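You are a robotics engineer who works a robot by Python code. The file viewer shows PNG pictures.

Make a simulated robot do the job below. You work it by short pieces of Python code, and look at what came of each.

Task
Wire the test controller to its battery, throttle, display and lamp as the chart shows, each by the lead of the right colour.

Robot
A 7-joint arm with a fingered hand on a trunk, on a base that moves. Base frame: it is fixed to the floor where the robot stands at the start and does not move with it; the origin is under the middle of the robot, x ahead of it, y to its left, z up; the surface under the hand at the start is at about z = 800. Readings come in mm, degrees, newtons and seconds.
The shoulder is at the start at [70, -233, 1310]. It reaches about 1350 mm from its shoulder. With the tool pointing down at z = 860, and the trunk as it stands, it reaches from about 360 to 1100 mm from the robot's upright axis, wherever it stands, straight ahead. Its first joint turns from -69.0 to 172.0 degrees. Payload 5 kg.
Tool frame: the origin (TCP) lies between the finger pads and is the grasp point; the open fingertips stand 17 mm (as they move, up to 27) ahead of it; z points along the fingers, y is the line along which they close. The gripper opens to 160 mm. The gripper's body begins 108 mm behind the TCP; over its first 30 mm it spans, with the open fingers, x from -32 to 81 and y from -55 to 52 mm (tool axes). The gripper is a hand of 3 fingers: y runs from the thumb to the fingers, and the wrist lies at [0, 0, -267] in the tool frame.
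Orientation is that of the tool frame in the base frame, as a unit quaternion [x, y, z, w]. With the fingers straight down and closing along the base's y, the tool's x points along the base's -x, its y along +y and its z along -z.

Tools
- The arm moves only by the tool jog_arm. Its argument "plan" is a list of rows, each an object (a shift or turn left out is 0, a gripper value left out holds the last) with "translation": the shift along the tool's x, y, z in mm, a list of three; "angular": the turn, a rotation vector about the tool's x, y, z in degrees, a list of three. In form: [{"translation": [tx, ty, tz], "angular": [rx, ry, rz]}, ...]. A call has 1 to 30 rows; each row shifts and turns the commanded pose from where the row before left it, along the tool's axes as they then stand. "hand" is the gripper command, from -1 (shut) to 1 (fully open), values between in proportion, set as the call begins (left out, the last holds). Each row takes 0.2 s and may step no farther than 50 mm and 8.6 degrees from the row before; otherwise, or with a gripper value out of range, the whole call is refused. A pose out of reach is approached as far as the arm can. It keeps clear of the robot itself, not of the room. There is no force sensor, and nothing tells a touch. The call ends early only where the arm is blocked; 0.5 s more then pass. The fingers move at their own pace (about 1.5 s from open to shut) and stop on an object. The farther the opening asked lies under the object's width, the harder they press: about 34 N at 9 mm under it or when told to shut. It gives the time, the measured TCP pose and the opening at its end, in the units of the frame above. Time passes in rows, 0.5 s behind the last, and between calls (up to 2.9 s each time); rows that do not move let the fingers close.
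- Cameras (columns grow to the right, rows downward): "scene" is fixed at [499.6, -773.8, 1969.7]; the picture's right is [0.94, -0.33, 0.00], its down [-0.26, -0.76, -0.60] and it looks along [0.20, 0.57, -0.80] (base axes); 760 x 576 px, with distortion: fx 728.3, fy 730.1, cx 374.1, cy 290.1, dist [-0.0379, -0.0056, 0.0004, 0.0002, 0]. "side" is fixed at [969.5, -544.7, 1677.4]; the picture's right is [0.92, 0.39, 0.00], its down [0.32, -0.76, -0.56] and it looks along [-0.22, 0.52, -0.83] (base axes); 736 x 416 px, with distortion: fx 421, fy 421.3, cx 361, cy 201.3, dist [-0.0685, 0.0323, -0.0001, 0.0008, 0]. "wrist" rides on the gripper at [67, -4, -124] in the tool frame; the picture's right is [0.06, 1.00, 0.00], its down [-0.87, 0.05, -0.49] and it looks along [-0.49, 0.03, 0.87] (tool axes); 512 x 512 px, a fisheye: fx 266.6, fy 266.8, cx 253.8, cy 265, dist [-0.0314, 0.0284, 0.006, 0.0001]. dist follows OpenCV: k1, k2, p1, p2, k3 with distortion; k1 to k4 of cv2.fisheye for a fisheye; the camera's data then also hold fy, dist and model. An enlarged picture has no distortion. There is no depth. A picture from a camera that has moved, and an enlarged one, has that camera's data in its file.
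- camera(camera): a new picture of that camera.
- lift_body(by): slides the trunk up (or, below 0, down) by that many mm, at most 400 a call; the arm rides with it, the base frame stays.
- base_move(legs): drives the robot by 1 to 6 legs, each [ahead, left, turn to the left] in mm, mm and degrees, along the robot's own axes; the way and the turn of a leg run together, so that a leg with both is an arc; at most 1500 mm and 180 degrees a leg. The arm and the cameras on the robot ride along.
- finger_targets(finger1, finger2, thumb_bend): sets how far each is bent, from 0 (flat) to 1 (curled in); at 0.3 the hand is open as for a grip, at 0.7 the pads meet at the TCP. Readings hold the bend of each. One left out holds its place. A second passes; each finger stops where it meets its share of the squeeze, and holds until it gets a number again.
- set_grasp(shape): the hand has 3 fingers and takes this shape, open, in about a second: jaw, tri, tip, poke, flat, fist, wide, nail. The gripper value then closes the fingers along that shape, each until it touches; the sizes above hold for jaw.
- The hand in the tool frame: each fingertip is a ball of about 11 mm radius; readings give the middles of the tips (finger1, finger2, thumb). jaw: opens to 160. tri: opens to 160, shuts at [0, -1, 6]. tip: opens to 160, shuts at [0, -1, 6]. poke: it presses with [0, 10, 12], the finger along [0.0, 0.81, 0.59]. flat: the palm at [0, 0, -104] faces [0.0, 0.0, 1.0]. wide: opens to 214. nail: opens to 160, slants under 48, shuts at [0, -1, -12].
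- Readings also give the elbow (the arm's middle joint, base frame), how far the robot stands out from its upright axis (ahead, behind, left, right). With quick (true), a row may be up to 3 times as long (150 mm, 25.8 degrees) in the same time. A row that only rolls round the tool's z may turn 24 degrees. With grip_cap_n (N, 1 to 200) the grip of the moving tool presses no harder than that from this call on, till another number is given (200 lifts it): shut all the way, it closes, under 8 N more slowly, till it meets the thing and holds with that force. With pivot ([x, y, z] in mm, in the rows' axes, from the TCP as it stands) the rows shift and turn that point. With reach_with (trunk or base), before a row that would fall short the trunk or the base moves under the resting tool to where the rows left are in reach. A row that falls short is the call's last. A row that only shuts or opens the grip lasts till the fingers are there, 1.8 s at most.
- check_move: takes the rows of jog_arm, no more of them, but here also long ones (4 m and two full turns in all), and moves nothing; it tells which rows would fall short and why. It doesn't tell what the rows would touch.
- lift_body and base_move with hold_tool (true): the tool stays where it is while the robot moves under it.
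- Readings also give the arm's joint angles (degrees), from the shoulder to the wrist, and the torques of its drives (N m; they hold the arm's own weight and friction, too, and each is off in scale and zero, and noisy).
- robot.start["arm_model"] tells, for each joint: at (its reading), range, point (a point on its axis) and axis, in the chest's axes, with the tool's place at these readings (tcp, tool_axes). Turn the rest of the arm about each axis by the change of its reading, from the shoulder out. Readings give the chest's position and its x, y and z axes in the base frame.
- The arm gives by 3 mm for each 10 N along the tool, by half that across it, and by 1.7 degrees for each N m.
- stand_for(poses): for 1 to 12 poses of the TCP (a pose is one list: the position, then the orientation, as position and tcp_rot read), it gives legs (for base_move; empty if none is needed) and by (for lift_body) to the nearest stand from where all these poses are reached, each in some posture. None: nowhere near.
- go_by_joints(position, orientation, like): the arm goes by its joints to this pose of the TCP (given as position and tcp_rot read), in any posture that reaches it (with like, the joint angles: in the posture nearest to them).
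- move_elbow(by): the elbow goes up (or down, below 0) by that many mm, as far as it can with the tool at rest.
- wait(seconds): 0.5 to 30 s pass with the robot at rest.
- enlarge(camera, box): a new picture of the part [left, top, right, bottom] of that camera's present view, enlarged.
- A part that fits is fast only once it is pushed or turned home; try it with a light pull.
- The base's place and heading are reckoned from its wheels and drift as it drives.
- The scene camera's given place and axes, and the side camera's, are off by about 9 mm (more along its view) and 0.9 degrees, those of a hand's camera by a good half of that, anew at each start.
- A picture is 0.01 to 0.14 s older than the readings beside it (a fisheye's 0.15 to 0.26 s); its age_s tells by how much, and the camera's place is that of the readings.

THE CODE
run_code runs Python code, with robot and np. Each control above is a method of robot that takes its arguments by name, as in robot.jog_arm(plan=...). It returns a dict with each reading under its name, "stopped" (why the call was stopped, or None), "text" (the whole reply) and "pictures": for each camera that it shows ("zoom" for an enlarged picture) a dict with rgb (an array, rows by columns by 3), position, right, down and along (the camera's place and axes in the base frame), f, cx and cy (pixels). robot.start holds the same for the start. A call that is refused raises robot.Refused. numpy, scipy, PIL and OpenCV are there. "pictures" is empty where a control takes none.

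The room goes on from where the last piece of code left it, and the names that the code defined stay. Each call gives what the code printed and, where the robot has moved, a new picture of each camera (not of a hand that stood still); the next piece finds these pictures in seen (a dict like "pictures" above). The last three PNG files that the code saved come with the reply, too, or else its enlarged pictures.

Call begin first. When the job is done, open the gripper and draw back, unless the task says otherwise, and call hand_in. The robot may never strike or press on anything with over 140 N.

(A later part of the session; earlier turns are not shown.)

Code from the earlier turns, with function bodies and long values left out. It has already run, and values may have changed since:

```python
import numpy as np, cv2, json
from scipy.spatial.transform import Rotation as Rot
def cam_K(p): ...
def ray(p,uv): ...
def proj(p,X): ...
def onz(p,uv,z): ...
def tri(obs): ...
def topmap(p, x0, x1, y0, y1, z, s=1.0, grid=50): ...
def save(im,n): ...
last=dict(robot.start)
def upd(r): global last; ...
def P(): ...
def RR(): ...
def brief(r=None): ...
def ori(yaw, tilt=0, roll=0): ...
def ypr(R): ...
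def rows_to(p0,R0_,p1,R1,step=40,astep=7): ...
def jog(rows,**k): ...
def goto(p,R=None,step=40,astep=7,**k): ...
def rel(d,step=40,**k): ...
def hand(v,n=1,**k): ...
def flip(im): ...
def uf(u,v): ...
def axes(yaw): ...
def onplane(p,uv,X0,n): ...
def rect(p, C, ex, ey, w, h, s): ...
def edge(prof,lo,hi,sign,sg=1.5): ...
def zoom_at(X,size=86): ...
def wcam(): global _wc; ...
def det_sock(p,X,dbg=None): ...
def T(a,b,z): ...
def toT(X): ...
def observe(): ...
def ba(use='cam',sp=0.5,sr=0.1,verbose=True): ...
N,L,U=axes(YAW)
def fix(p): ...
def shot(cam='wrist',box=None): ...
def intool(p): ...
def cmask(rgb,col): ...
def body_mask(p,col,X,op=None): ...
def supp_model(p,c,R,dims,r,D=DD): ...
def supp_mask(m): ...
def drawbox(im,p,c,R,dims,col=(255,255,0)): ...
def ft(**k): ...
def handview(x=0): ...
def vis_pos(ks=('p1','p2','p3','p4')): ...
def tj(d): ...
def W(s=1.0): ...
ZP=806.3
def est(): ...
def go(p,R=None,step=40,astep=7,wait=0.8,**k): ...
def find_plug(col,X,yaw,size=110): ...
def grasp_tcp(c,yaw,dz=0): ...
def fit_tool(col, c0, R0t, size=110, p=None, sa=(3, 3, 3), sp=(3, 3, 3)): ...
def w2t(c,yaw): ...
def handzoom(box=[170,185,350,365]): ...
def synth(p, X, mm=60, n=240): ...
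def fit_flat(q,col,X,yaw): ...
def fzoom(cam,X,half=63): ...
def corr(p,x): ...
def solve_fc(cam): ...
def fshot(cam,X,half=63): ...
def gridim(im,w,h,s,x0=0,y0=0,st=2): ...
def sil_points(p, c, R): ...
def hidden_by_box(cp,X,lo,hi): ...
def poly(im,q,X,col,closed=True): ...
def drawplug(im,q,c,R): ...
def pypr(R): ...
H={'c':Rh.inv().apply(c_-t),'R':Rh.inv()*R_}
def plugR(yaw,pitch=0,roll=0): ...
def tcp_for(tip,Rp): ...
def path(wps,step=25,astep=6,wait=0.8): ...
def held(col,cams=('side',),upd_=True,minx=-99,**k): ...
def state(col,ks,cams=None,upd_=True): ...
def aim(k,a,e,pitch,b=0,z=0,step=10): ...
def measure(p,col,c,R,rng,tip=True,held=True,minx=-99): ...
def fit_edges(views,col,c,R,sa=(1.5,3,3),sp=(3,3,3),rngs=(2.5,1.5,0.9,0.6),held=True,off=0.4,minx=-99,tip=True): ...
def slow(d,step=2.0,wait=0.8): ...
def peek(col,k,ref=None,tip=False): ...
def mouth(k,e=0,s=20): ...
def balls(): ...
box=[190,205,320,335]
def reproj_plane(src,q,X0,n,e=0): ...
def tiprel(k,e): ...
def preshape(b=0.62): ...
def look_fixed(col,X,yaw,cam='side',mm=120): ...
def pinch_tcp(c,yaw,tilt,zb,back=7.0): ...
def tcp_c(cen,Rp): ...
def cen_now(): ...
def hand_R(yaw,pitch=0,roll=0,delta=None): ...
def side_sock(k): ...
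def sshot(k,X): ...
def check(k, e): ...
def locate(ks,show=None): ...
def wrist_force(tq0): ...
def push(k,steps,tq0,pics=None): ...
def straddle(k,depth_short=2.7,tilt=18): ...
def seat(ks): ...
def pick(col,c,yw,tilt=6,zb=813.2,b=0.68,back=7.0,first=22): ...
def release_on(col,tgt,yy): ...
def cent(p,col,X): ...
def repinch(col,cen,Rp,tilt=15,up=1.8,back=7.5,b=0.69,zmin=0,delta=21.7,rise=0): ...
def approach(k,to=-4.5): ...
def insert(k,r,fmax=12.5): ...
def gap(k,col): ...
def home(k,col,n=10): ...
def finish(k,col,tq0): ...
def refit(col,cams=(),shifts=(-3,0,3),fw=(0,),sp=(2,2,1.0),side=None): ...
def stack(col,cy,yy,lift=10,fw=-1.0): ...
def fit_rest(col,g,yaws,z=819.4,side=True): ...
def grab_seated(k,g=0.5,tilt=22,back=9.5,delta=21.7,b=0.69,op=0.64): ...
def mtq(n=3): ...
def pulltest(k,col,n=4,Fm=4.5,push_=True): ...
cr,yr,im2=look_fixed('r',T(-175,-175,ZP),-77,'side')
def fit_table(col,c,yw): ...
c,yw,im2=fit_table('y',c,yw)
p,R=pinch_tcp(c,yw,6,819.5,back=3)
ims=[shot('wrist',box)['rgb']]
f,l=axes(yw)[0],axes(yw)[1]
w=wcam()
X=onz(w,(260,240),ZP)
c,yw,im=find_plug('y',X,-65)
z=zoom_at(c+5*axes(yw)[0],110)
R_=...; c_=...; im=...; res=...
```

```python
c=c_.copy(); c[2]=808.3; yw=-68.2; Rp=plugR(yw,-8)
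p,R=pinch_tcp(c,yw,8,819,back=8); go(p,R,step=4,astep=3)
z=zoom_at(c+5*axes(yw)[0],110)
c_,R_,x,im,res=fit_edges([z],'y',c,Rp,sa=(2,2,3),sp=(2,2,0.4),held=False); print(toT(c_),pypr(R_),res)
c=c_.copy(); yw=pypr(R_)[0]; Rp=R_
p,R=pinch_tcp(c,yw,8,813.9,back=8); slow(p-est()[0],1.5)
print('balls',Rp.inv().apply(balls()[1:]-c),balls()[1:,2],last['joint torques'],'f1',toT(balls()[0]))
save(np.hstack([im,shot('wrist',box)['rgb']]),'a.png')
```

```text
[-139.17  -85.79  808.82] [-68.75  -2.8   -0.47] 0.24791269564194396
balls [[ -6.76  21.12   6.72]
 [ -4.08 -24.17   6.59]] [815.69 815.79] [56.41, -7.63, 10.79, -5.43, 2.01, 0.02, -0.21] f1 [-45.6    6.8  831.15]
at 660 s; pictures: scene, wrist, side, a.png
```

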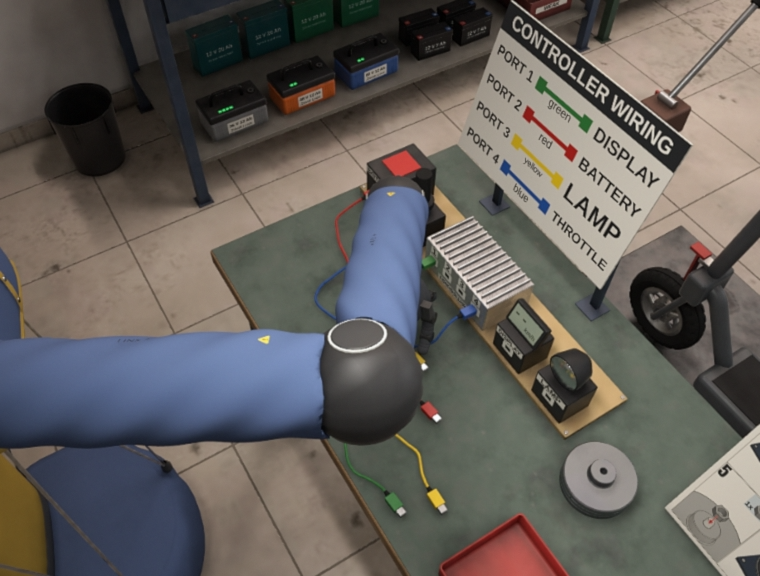

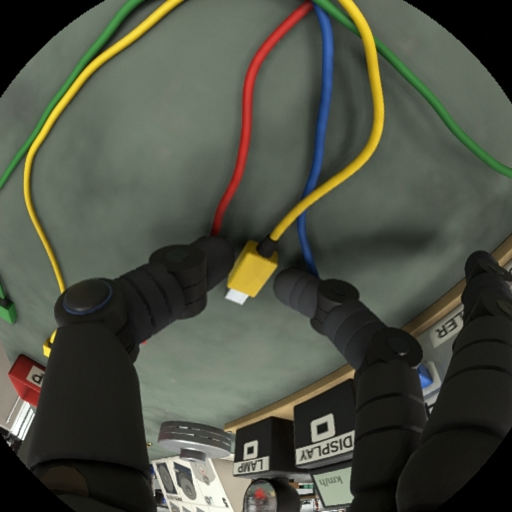

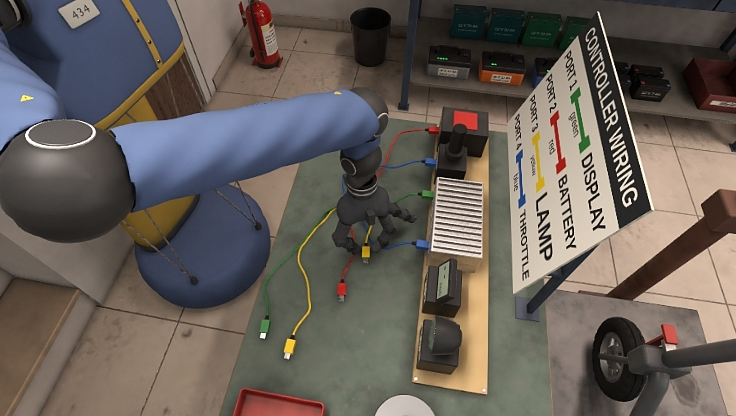

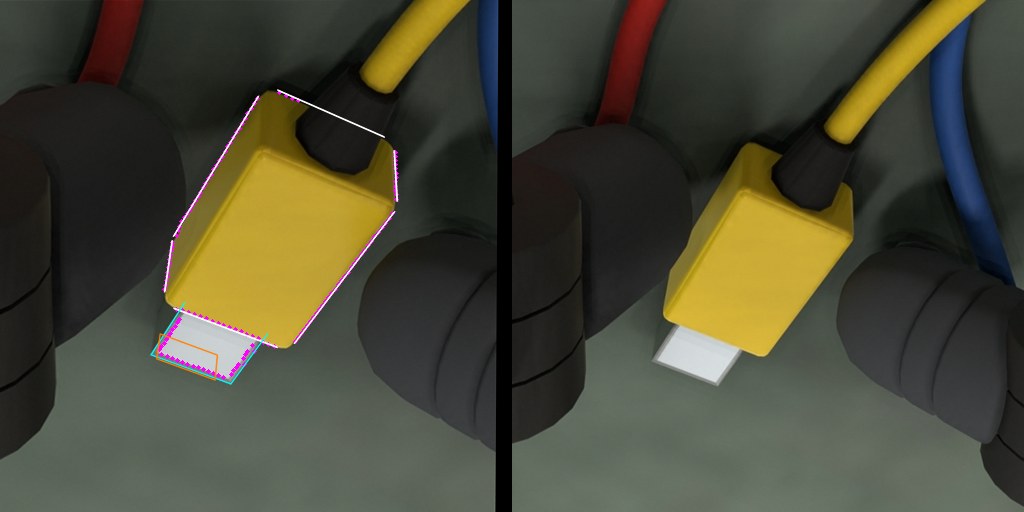

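```python
ft(finger2=0.66,thumb_bend=0.668); brief()
slow(-1.0*U,1,0.6)
z=zoom_at(c+5*axes(yw)[0],110)
c_,R_,x,im,res=fit_edges([z,fshot('side',c)],'y',c,Rp,sa=(3,3,3),sp=(2,2,1.5),held=False,off=1.0); print(toT(c_),pypr(R_),res,x)
print('balls',R_.inv().apply(balls()[1:]-c_),balls()[1:,2],last['joint torques'])
save(im,'a.png'); save(synth(fshot('side',c),c,110,700)['rgb'],'b.png')
```

```text
t 661.0 pos [791.8, -115.1, 821.0] ypr [-45.4    8.16  -1.68] w 135.4 bend [0.01, 0.66, 0.65] tips [[15.1, 125.7, -16.5], [-14.7, 17.4, 6.6], [0.3, -22.4, 4.9]] stop None
[-139.13  -85.    809.59] [-68.61  -2.39   0.22] 0.49245075078356704 [-0.82  0.15  0.73  0.68 -0.41  0.14 -0.39 -0.44  0.   -1.06  4.02 -2.1 ]
balls [[ -5.28  17.62   7.21]
 [ -3.64 -24.9    8.17]] [817.08 817.8 ] [52.13, -8.34, 12.22, -4.48, 2.74, 0.42, -0.27]
at 662 s; pictures: scene, wrist, side, a.png, b.png
```

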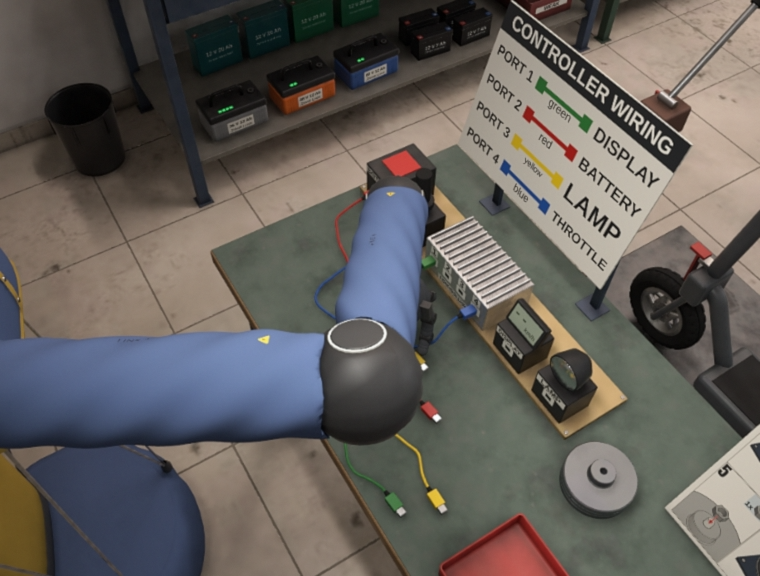

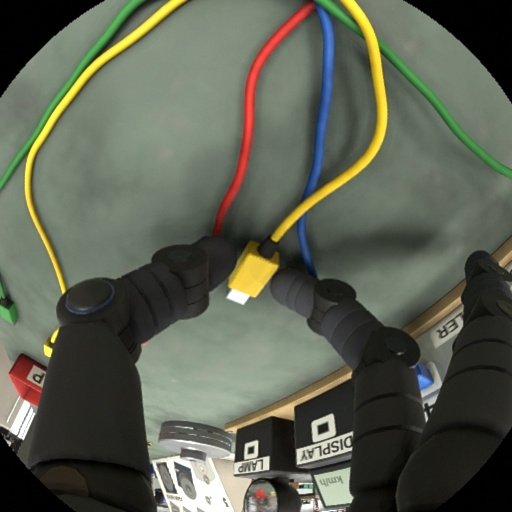

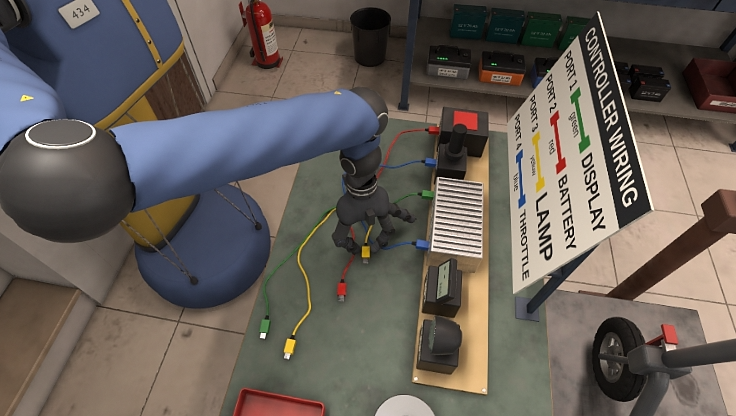

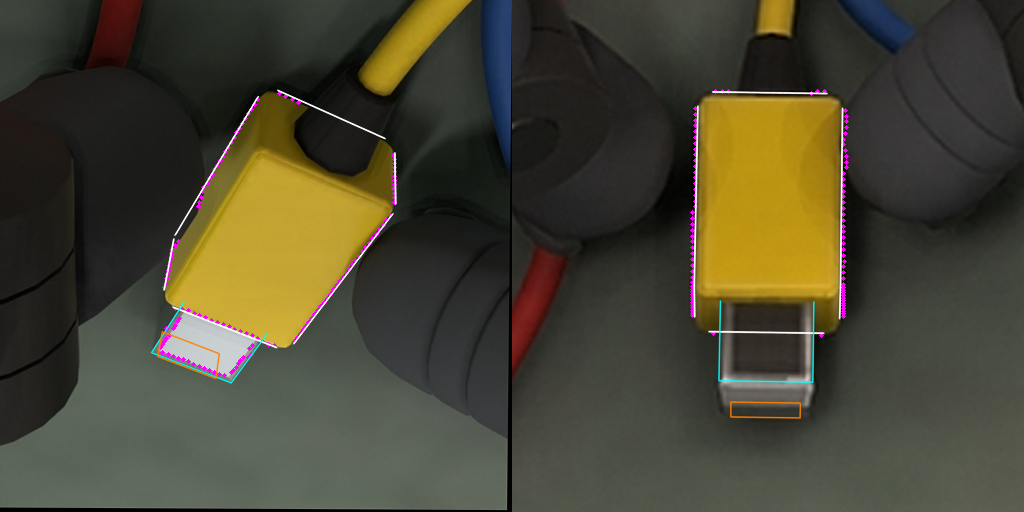

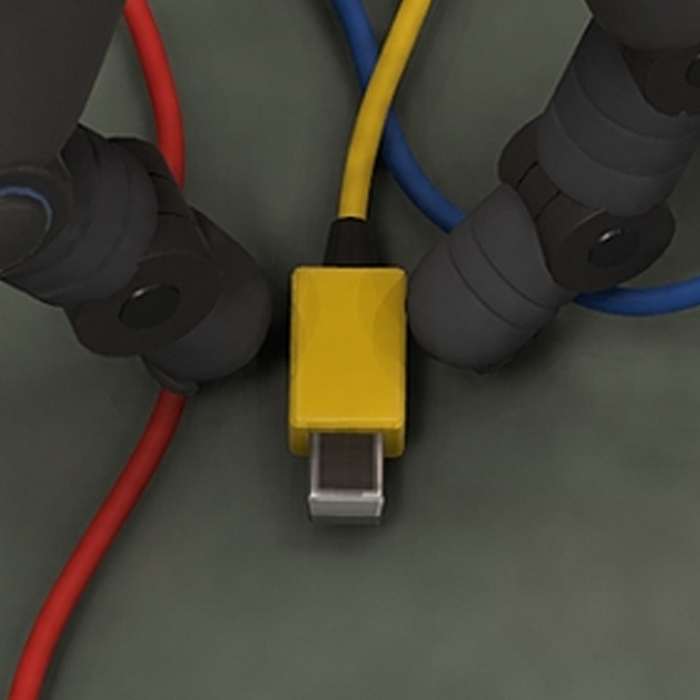

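```python
slow(6*U,2,0.5); ft(finger2=0.648,thumb_bend=0.672); W(0.5); brief()
f,l=axes(yw)[0],axes(yw)[1]
slow(2.0*l,1,0.5)
print('balls',R_.inv().apply(balls()[1:]-c_),balls()[1:,2],last['joint torques'])
z0=balls()[1:,2].mean(); slow(-(z0-815.0)*U,1.5)
print('balls',R_.inv().apply(balls()[1:]-c_),balls()[1:,2],last['joint torques'])
save(shot('wrist',box)['rgb'],'a.png'); save(synth(fshot('side',c),c,110,700)['rgb'],'b.png')
```

```text
t 665.2 pos [792.6, -113.2, 821.9] ypr [-45.43   7.98  -1.26] w 131.3 bend [0.01, 0.64, 0.67] tips [[15.1, 125.7, -16.5], [-14.4, 22.5, 5.9], [-0.3, -17.9, 5.5]] stop None
balls [[ -8.95  24.86   9.04]
 [ -6.03 -17.83   8.59]] [819.08 818.36] [62.5, -6.75, 14.01, -3.34, 0.41, 0.17, -0.04]
balls [[ -8.36  25.76   6.66]
 [ -5.46 -16.93   6.23]] [816.69 815.98] [58.82, -5.53, 13.77, -6.29, 0.1, -0.12, -0.01]
at 668 s; pictures: scene, wrist, side, a.png, b.png
```

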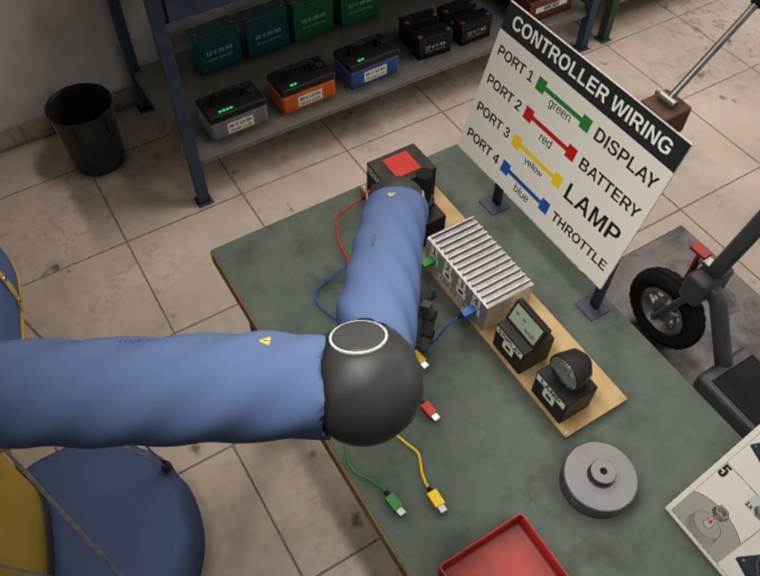

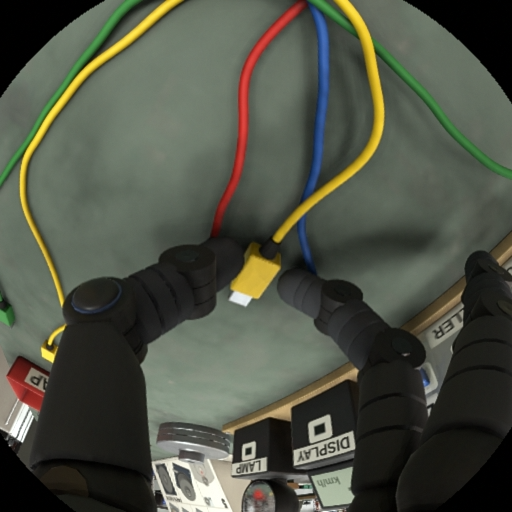

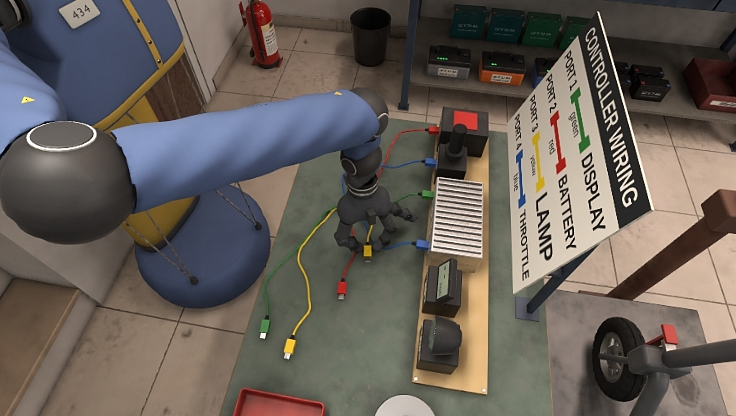

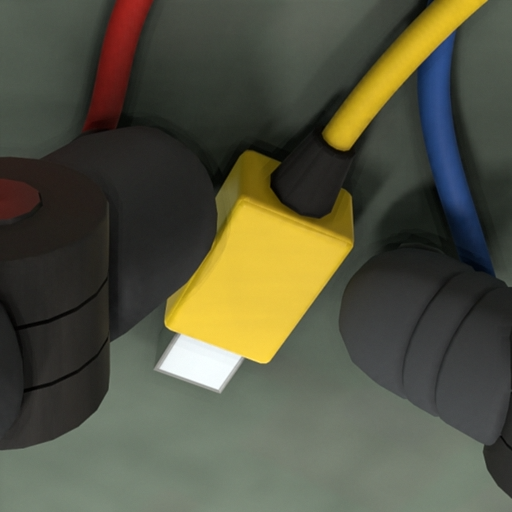

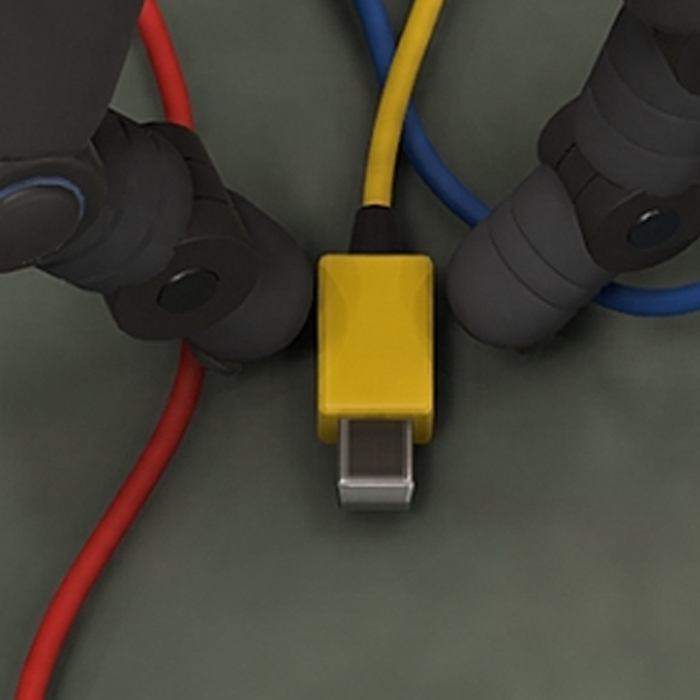

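```python
slow(-1.6*U,1,0.6); print(balls()[1:,2],last['joint torques'])
if balls()[1:,2].mean()>815.2: slow(-0.8*U,1,0.6); print(balls()[1:,2],last['joint torques'])
z=zoom_at(c+5*axes(yw)[0],110)
c_,R_,x,im,res=fit_edges([z],'y',c_+4*l,R_,sa=(3,3,3),sp=(2,2,1),held=False); print(toT(c_),pypr(R_),res)
ft(finger2=0.668); brief(); ims=[shot('wrist',box)['rgb']]
ft(finger2=0.685,thumb_bend=0.685); W(0.5); brief(); ims.append(shot('wrist',box)['rgb']); print(balls()[1:,2])
t,Rh=est(); c1=Rh.inv().apply(c_-t); tips=np.array(last['fingertips']); c1[1]=(tips[1,1]+tips[2,1])/2-2.0; H.update(c=c1,R=Rh.inv()*R_*Rot.from_euler('z',-3,degrees=True))
slow(10*U,2); brief(); ims.append(shot('wrist',box)['rgb'])
c2,R2,im=refit('y',('side',))
save(np.hstack(ims),'a.png'); save(im,'b.png')
```

```text
[815.14 814.41] [59.09, -5.84, 11.76, -2.82, 0.01, -0.24, -0.13]
[-135.73  -81.93  808.76] [-67.75  -2.21  -0.18] 0.27300010214687354
t 670.2 pos [792.7, -112.1, 819.3] ypr [-45.43   8.24  -1.28] w 130.8 bend [0.01, 0.66, 0.67] tips [[15.1, 125.7, -16.5], [-14.0, 19.3, 5.7], [-0.3, -17.9, 5.5]] stop None
t 672.0 pos [792.5, -112.5, 819.3] ypr [-45.43   8.24  -1.28] w 129.6 bend [0.01, 0.68, 0.68] tips [[15.1, 125.7, -16.5], [-14.3, 15.6, 5.8], [0.2, -17.2, 4.6]] stop None
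[815.36 815.22]
t 674.0 pos [793.6, -113.5, 827.7] ypr [-45.6    8.05  -1.1 ] w 129.7 bend [0.01, 0.68, 0.68] tips [[15.1, 125.7, -16.5], [-14.3, 15.6, 5.8], [0.2, -17.2, 4.6]] stop None
held: cen [-135.25  -84.87  816.2 ] ypr [-70.67  -0.82   7.43] in tool [-12.44  -1.3   14.04] n 46 res 0.32
at 674 s; pictures: scene, wrist, side, a.png, b.png
```

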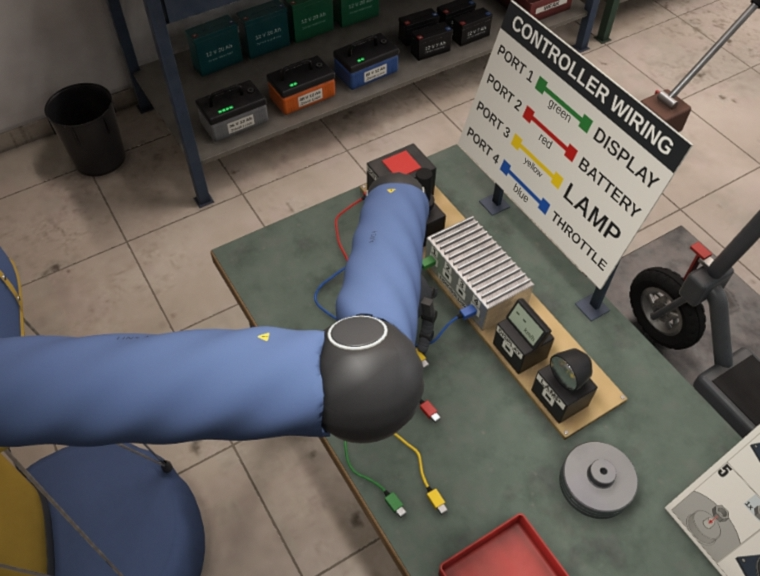

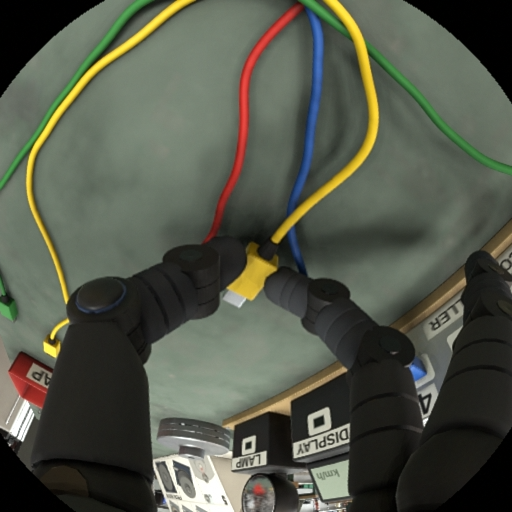

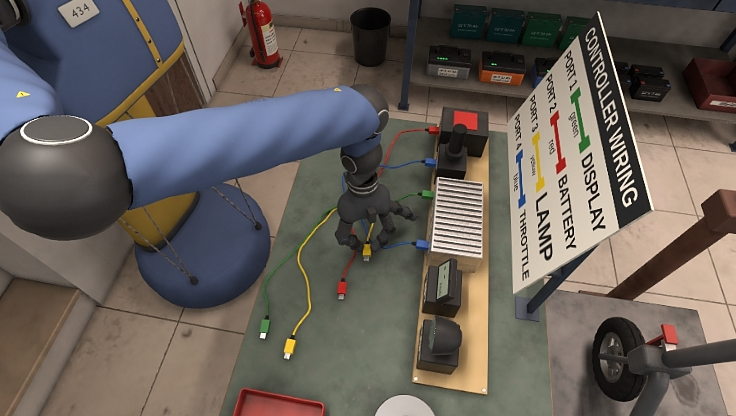

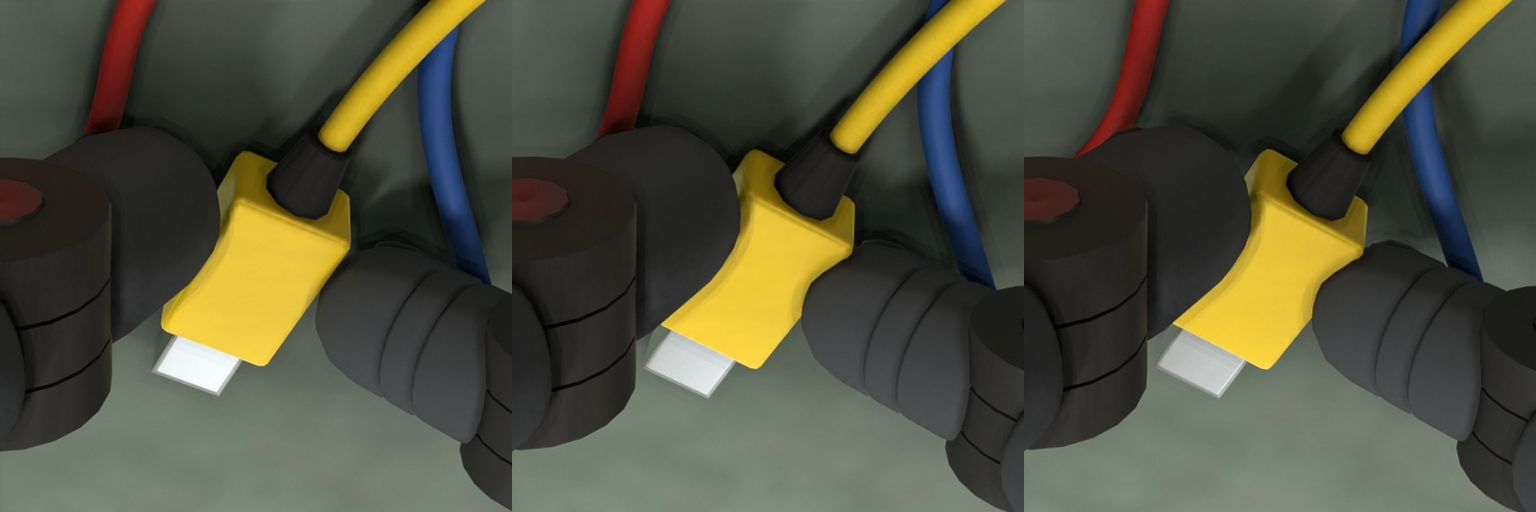

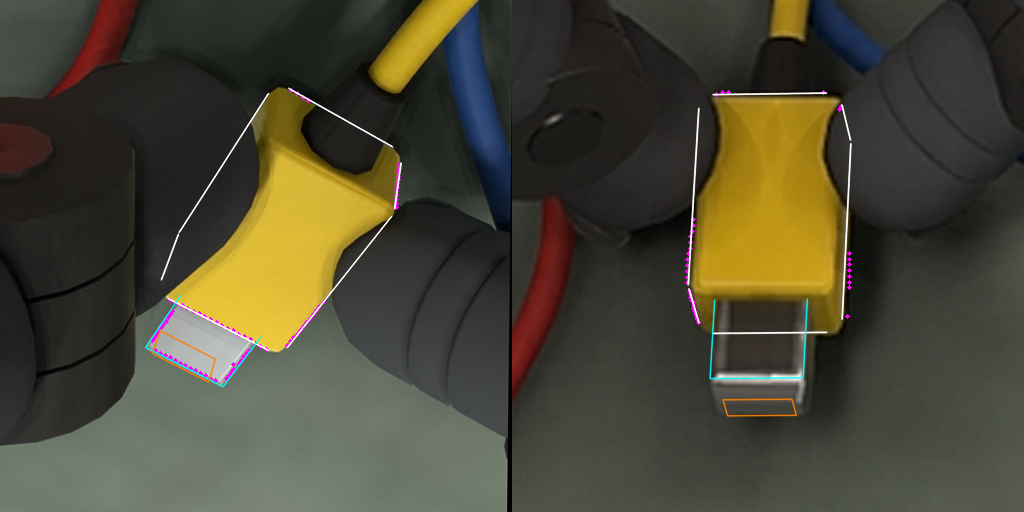

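```python
cr,yr,im2=look_fixed('r',cr,yr,'side')
ims=[]
for (a,b,z) in [(-146,-115,818),(-160,-145,822)]:
    p,R=tcp_c(T(a,b,z),plugR(-70,0,5)); go(p,R,step=3.5,astep=2,wait=0.6); print(last['fingertips'][1:])
    c2,R2,im=refit('y',(),shifts=(0,)); ims.append(im)
    if np.linalg.norm(H['c']-[-12.5,-1.3,14])>4: break
save(np.hstack(ims),'a.png')
```

```text
side T [-176.5  -181.78  806.3 ] yaw -72.08161140745825 res 0.3716528255425026
[[-14.3, 15.6, 5.8], [0.2, -17.2, 4.6]]
held: cen [-146.01 -114.08  817.12] ypr [-70.22  -0.03   4.41] in tool [-12.45  -1.26  14.17] n 46 res 0.18
[[-14.3, 15.6, 5.8], [0.2, -17.2, 4.6]]
held: cen [-162.12 -144.34  822.9 ] ypr [-70.67   1.     4.33] in tool [-12.52  -1.33  14.35] n 46 res 0.18
at 680 s; pictures: scene, wrist, side, a.png
```

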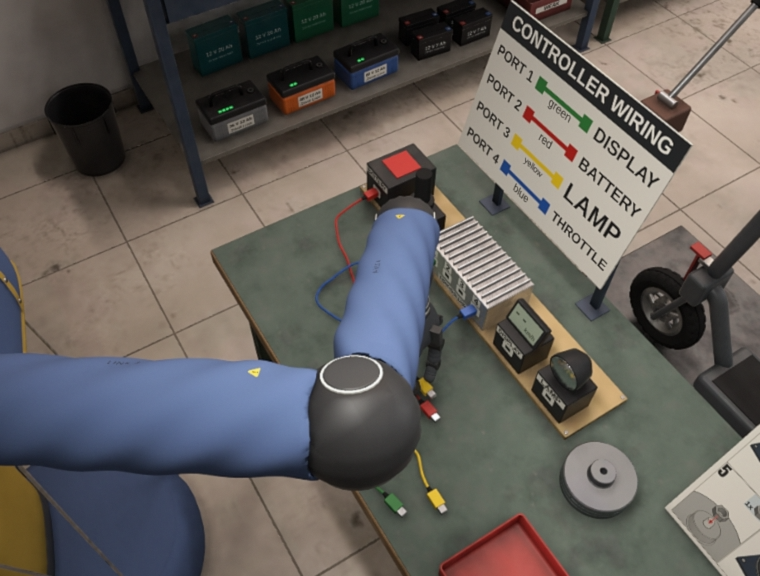

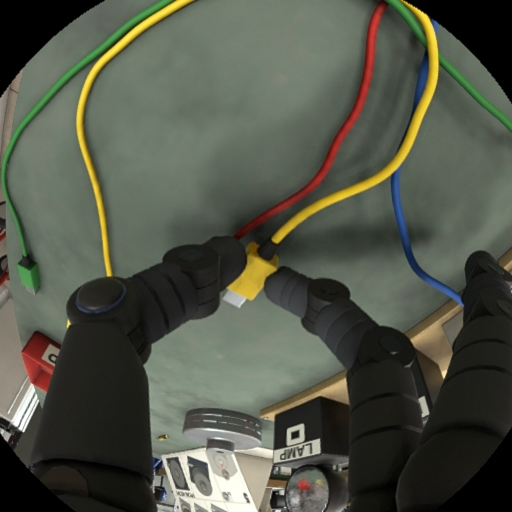

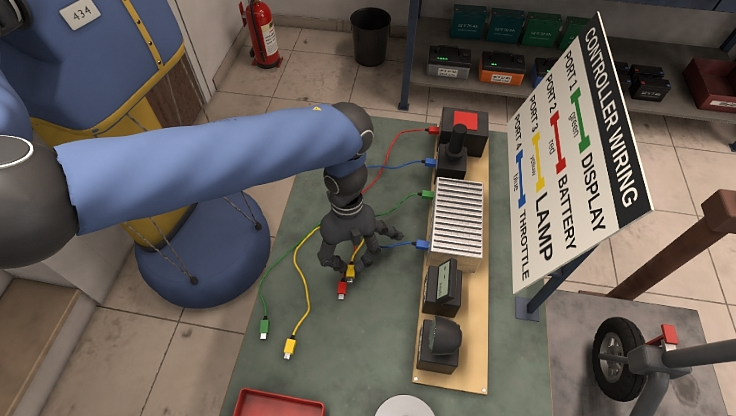

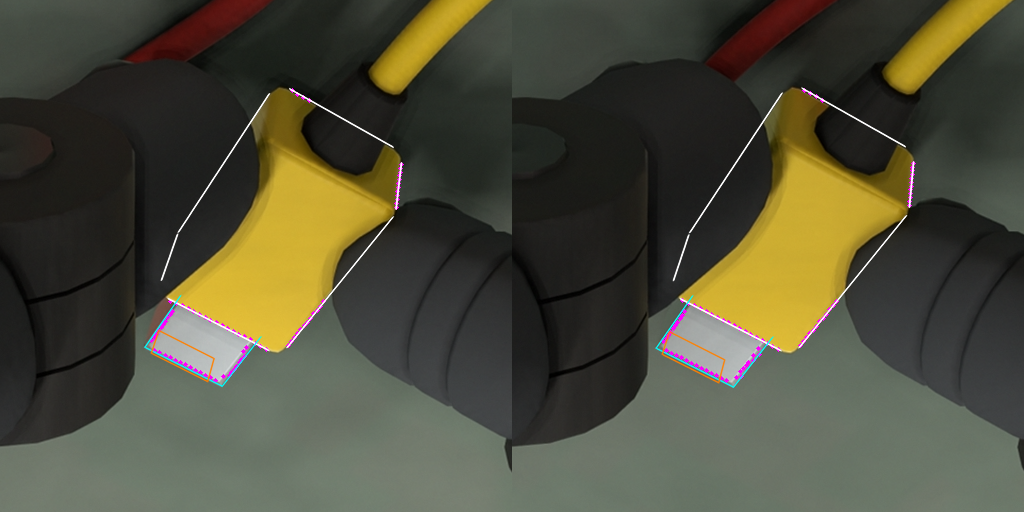

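```python
f,l=axes(yr)[0],axes(yr)[1]
for tg in [cr+[0,0,22]-12*f+6*l,cr+[0,0,22]+14*f+2*l]:
    p,R=tcp_c(tg,plugR(yr,0,3)); go(p,R,step=3.5,astep=2,wait=0.5); print(last['fingertips'][1:])
p,R=tcp_c(cr+[0,0,20]-1*f,plugR(yr,0,0)); go(p,R,step=3.5,astep=2)
c2,R2,im=refit('y',('side',),shifts=(0,))
q=synth(fshot('side',cr),cr+[0,0,8],100,640); drawplug(q['rgb'],q,cr,plugR(yr)); drawplug(q['rgb'],q,c2,R2)
z=zoom_at(cr+[0,0,10],130); drawplug(z['rgb'],z,cr,plugR(yr))
save(im,'a.png'); save(q['rgb'],'b.png'); save(z['rgb'],'c.png')
```

```text
[[-14.3, 15.6, 5.8], [0.2, -17.2, 4.6]]
[[-14.3, 15.6, 5.8], [0.2, -17.2, 4.6]]
held: cen [-175.75 -181.5   824.92] ypr [-71.74   0.22   2.03] in tool [-12.85  -1.29  14.64] n 46 res 0.28
at 687 s; pictures: scene, wrist, side, a.png, b.png, c.png
```

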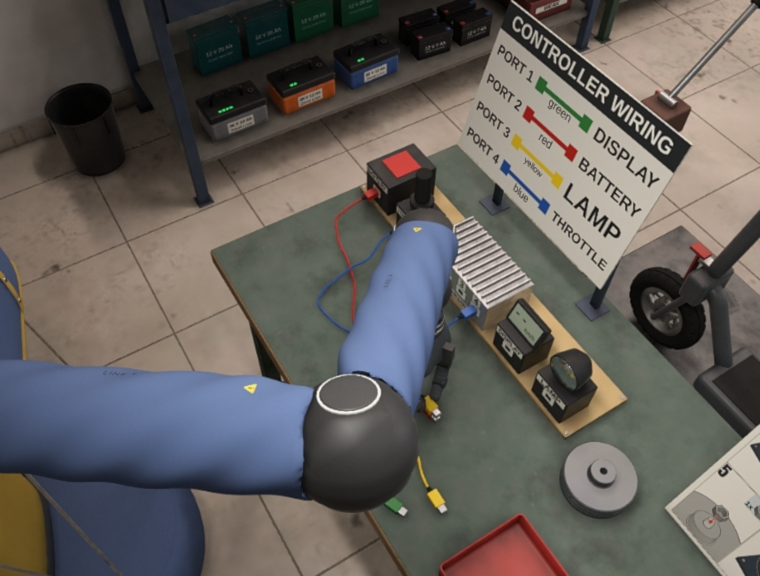

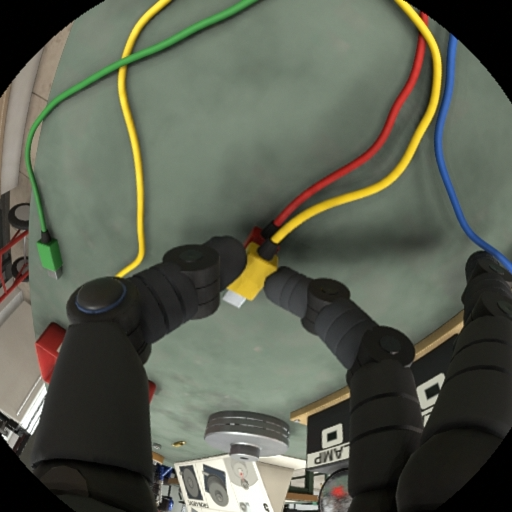

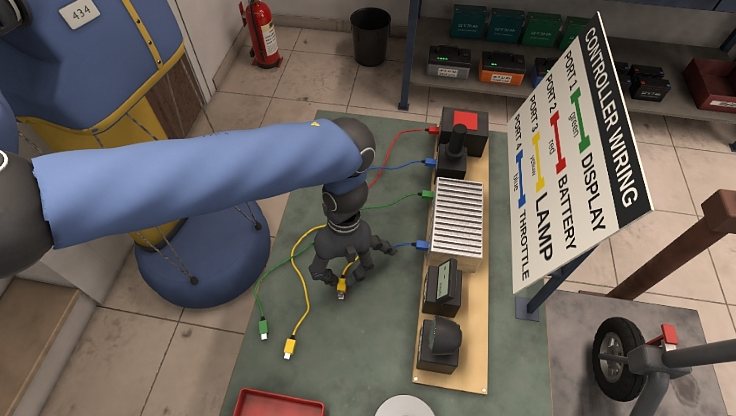

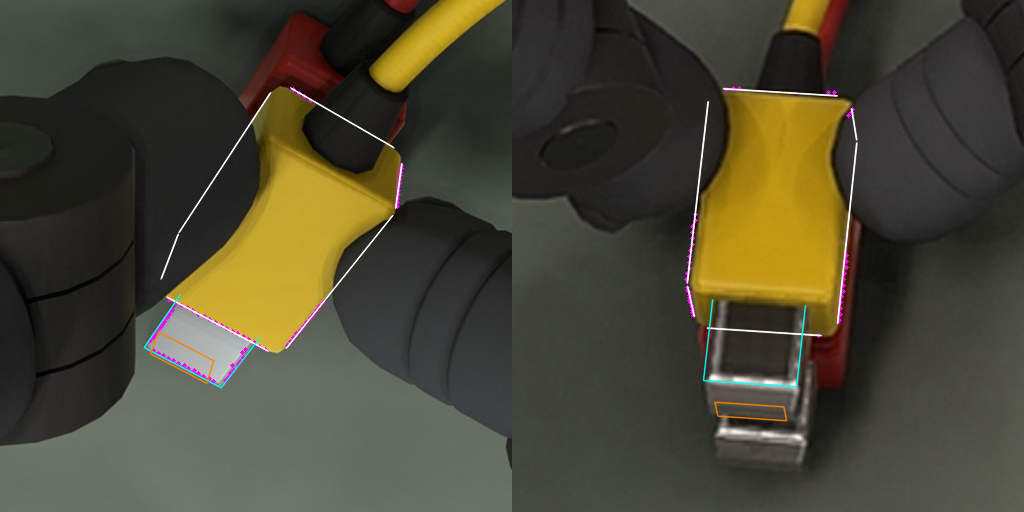

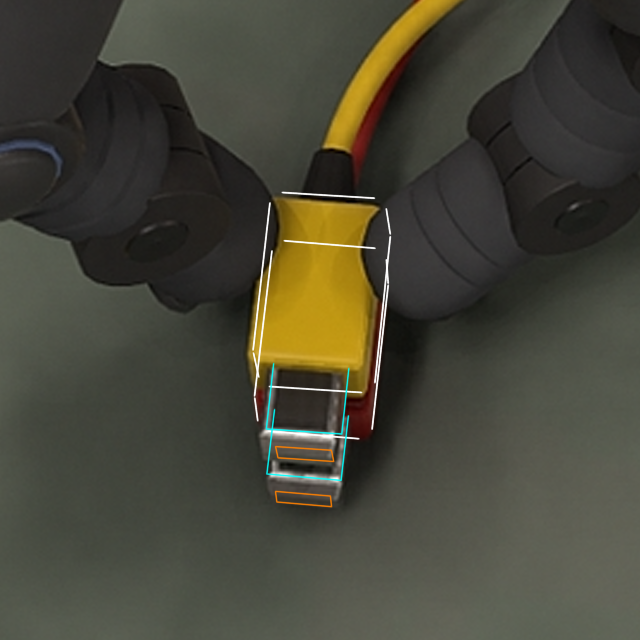

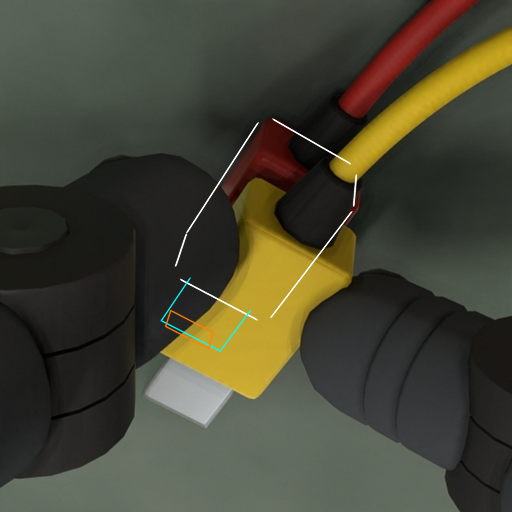

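```python
tgt=cr+[0,0,13]+0.5*f
d=tgt-cen_now(); print(d); d[:2]*=0.7; slow(d,1.5); print('at',cen_now()-tgt,last['joint torques'])
ims=[shot('wrist',box)['rgb']]
c_,R_,im=release_on('y',tgt,yr); ims.append(im)
save(np.hstack(ims),'a.png'); q=synth(fshot('side',cr),cr+[0,0,8],100,640); drawplug(q['rgb'],q,c_,R_); save(q['rgb'],'b.png')
```

```text
[-0.51 -0.92 -5.62]
at [ 1.57 -0.86  0.73] [58.07, -6.84, 12.65, -4.83, -0.21, -0.01, -0.03]
t 690.9 pos [778.2, -217.4, 833.3] ypr [-45.34   5.73  -6.56] w 135.8 bend [0.0, 0.66, 0.65] tips [[15.1, 125.7, -16.5], [-15.4, 18.7, 5.5], [-0.3, -21.8, 5.2]] stop None
[ 1.07  0.08 -0.04] [-72.56  -0.02   8.22] 0.9408229820352109
at 691 s; pictures: scene, wrist, side, a.png, b.png
```

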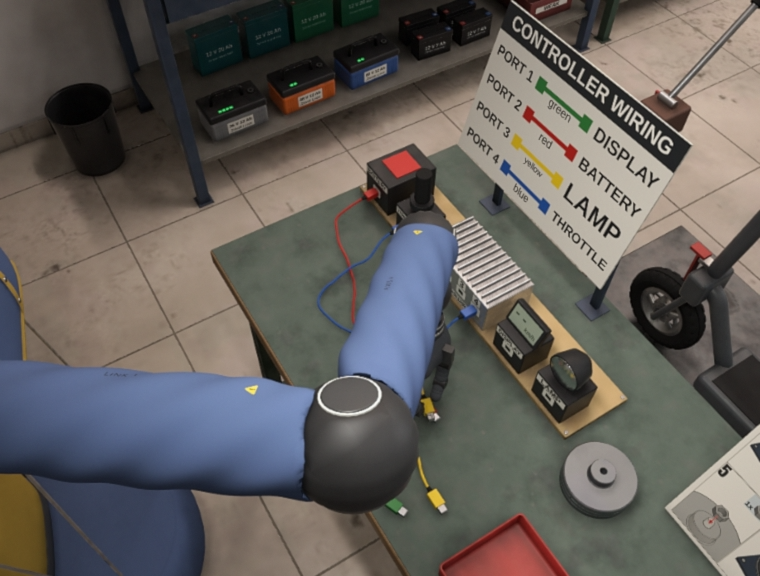

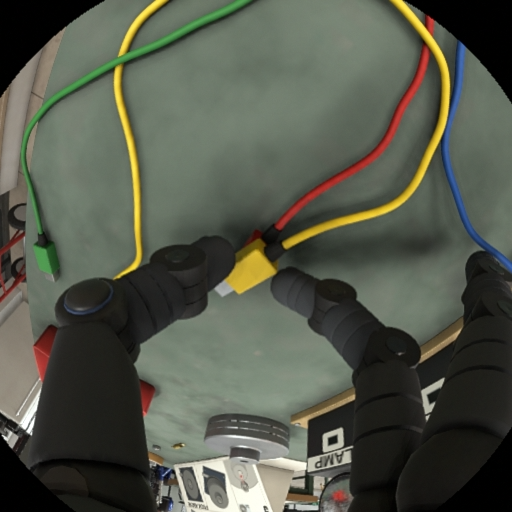

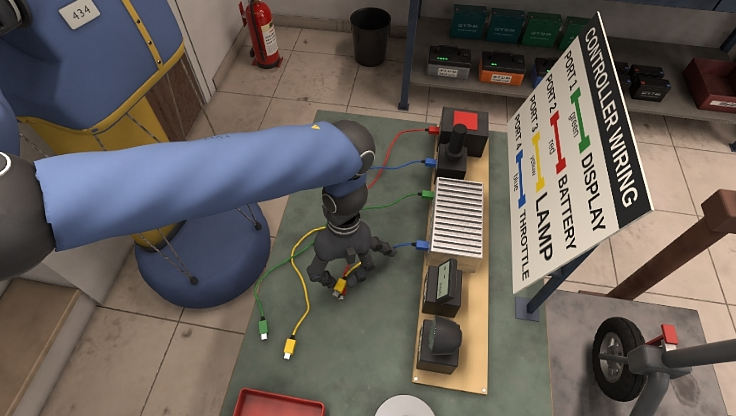

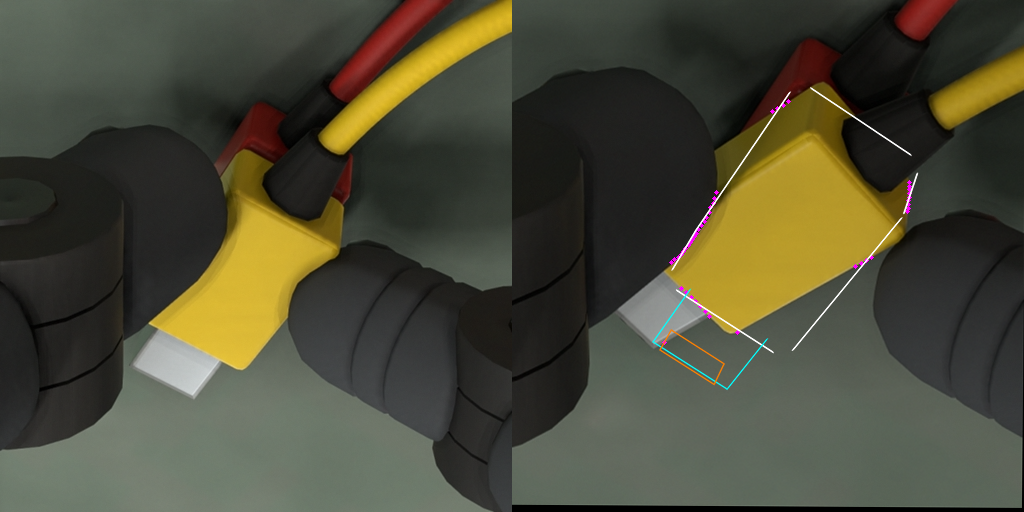

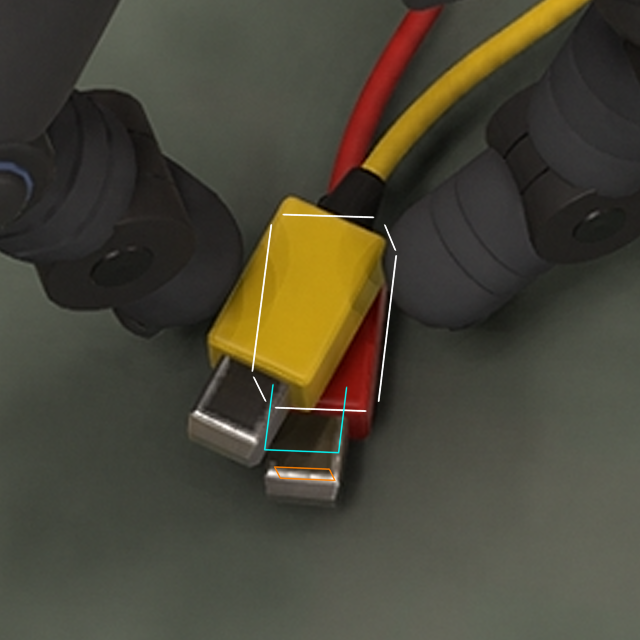

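```python
ft(finger2=0.635,thumb_bend=0.635); W(0.7); brief()
c_,R_,im=fit_rest('y',tgt,[-90,-97,-104])
save(im,'a.png'); q=synth(fshot('side',cr),cr+[0,0,8],100,640); drawplug(q['rgb'],q,c_,R_); save(q['rgb'],'b.png'); print(last['joint angles'] if 'joint angles' in last else last.keys())
```

```text
t 692.5 pos [778.2, -217.4, 833.3] ypr [-45.34   5.73  -6.56] w 138.9 bend [0.0, 0.63, 0.63] tips [[15.1, 125.7, -16.5], [-14.9, 25.4, 5.6], [0.3, -26.6, 5.0]] stop None
rest [-178.03 -182.02  819.53] [-93.65   1.38   0.78] n 87 res 0.39
[99.7, 30.3, -118.7, 97.5, -73.6, 2.1, 111.4]
at 693 s; pictures: scene, wrist, side, a.png, b.png
```

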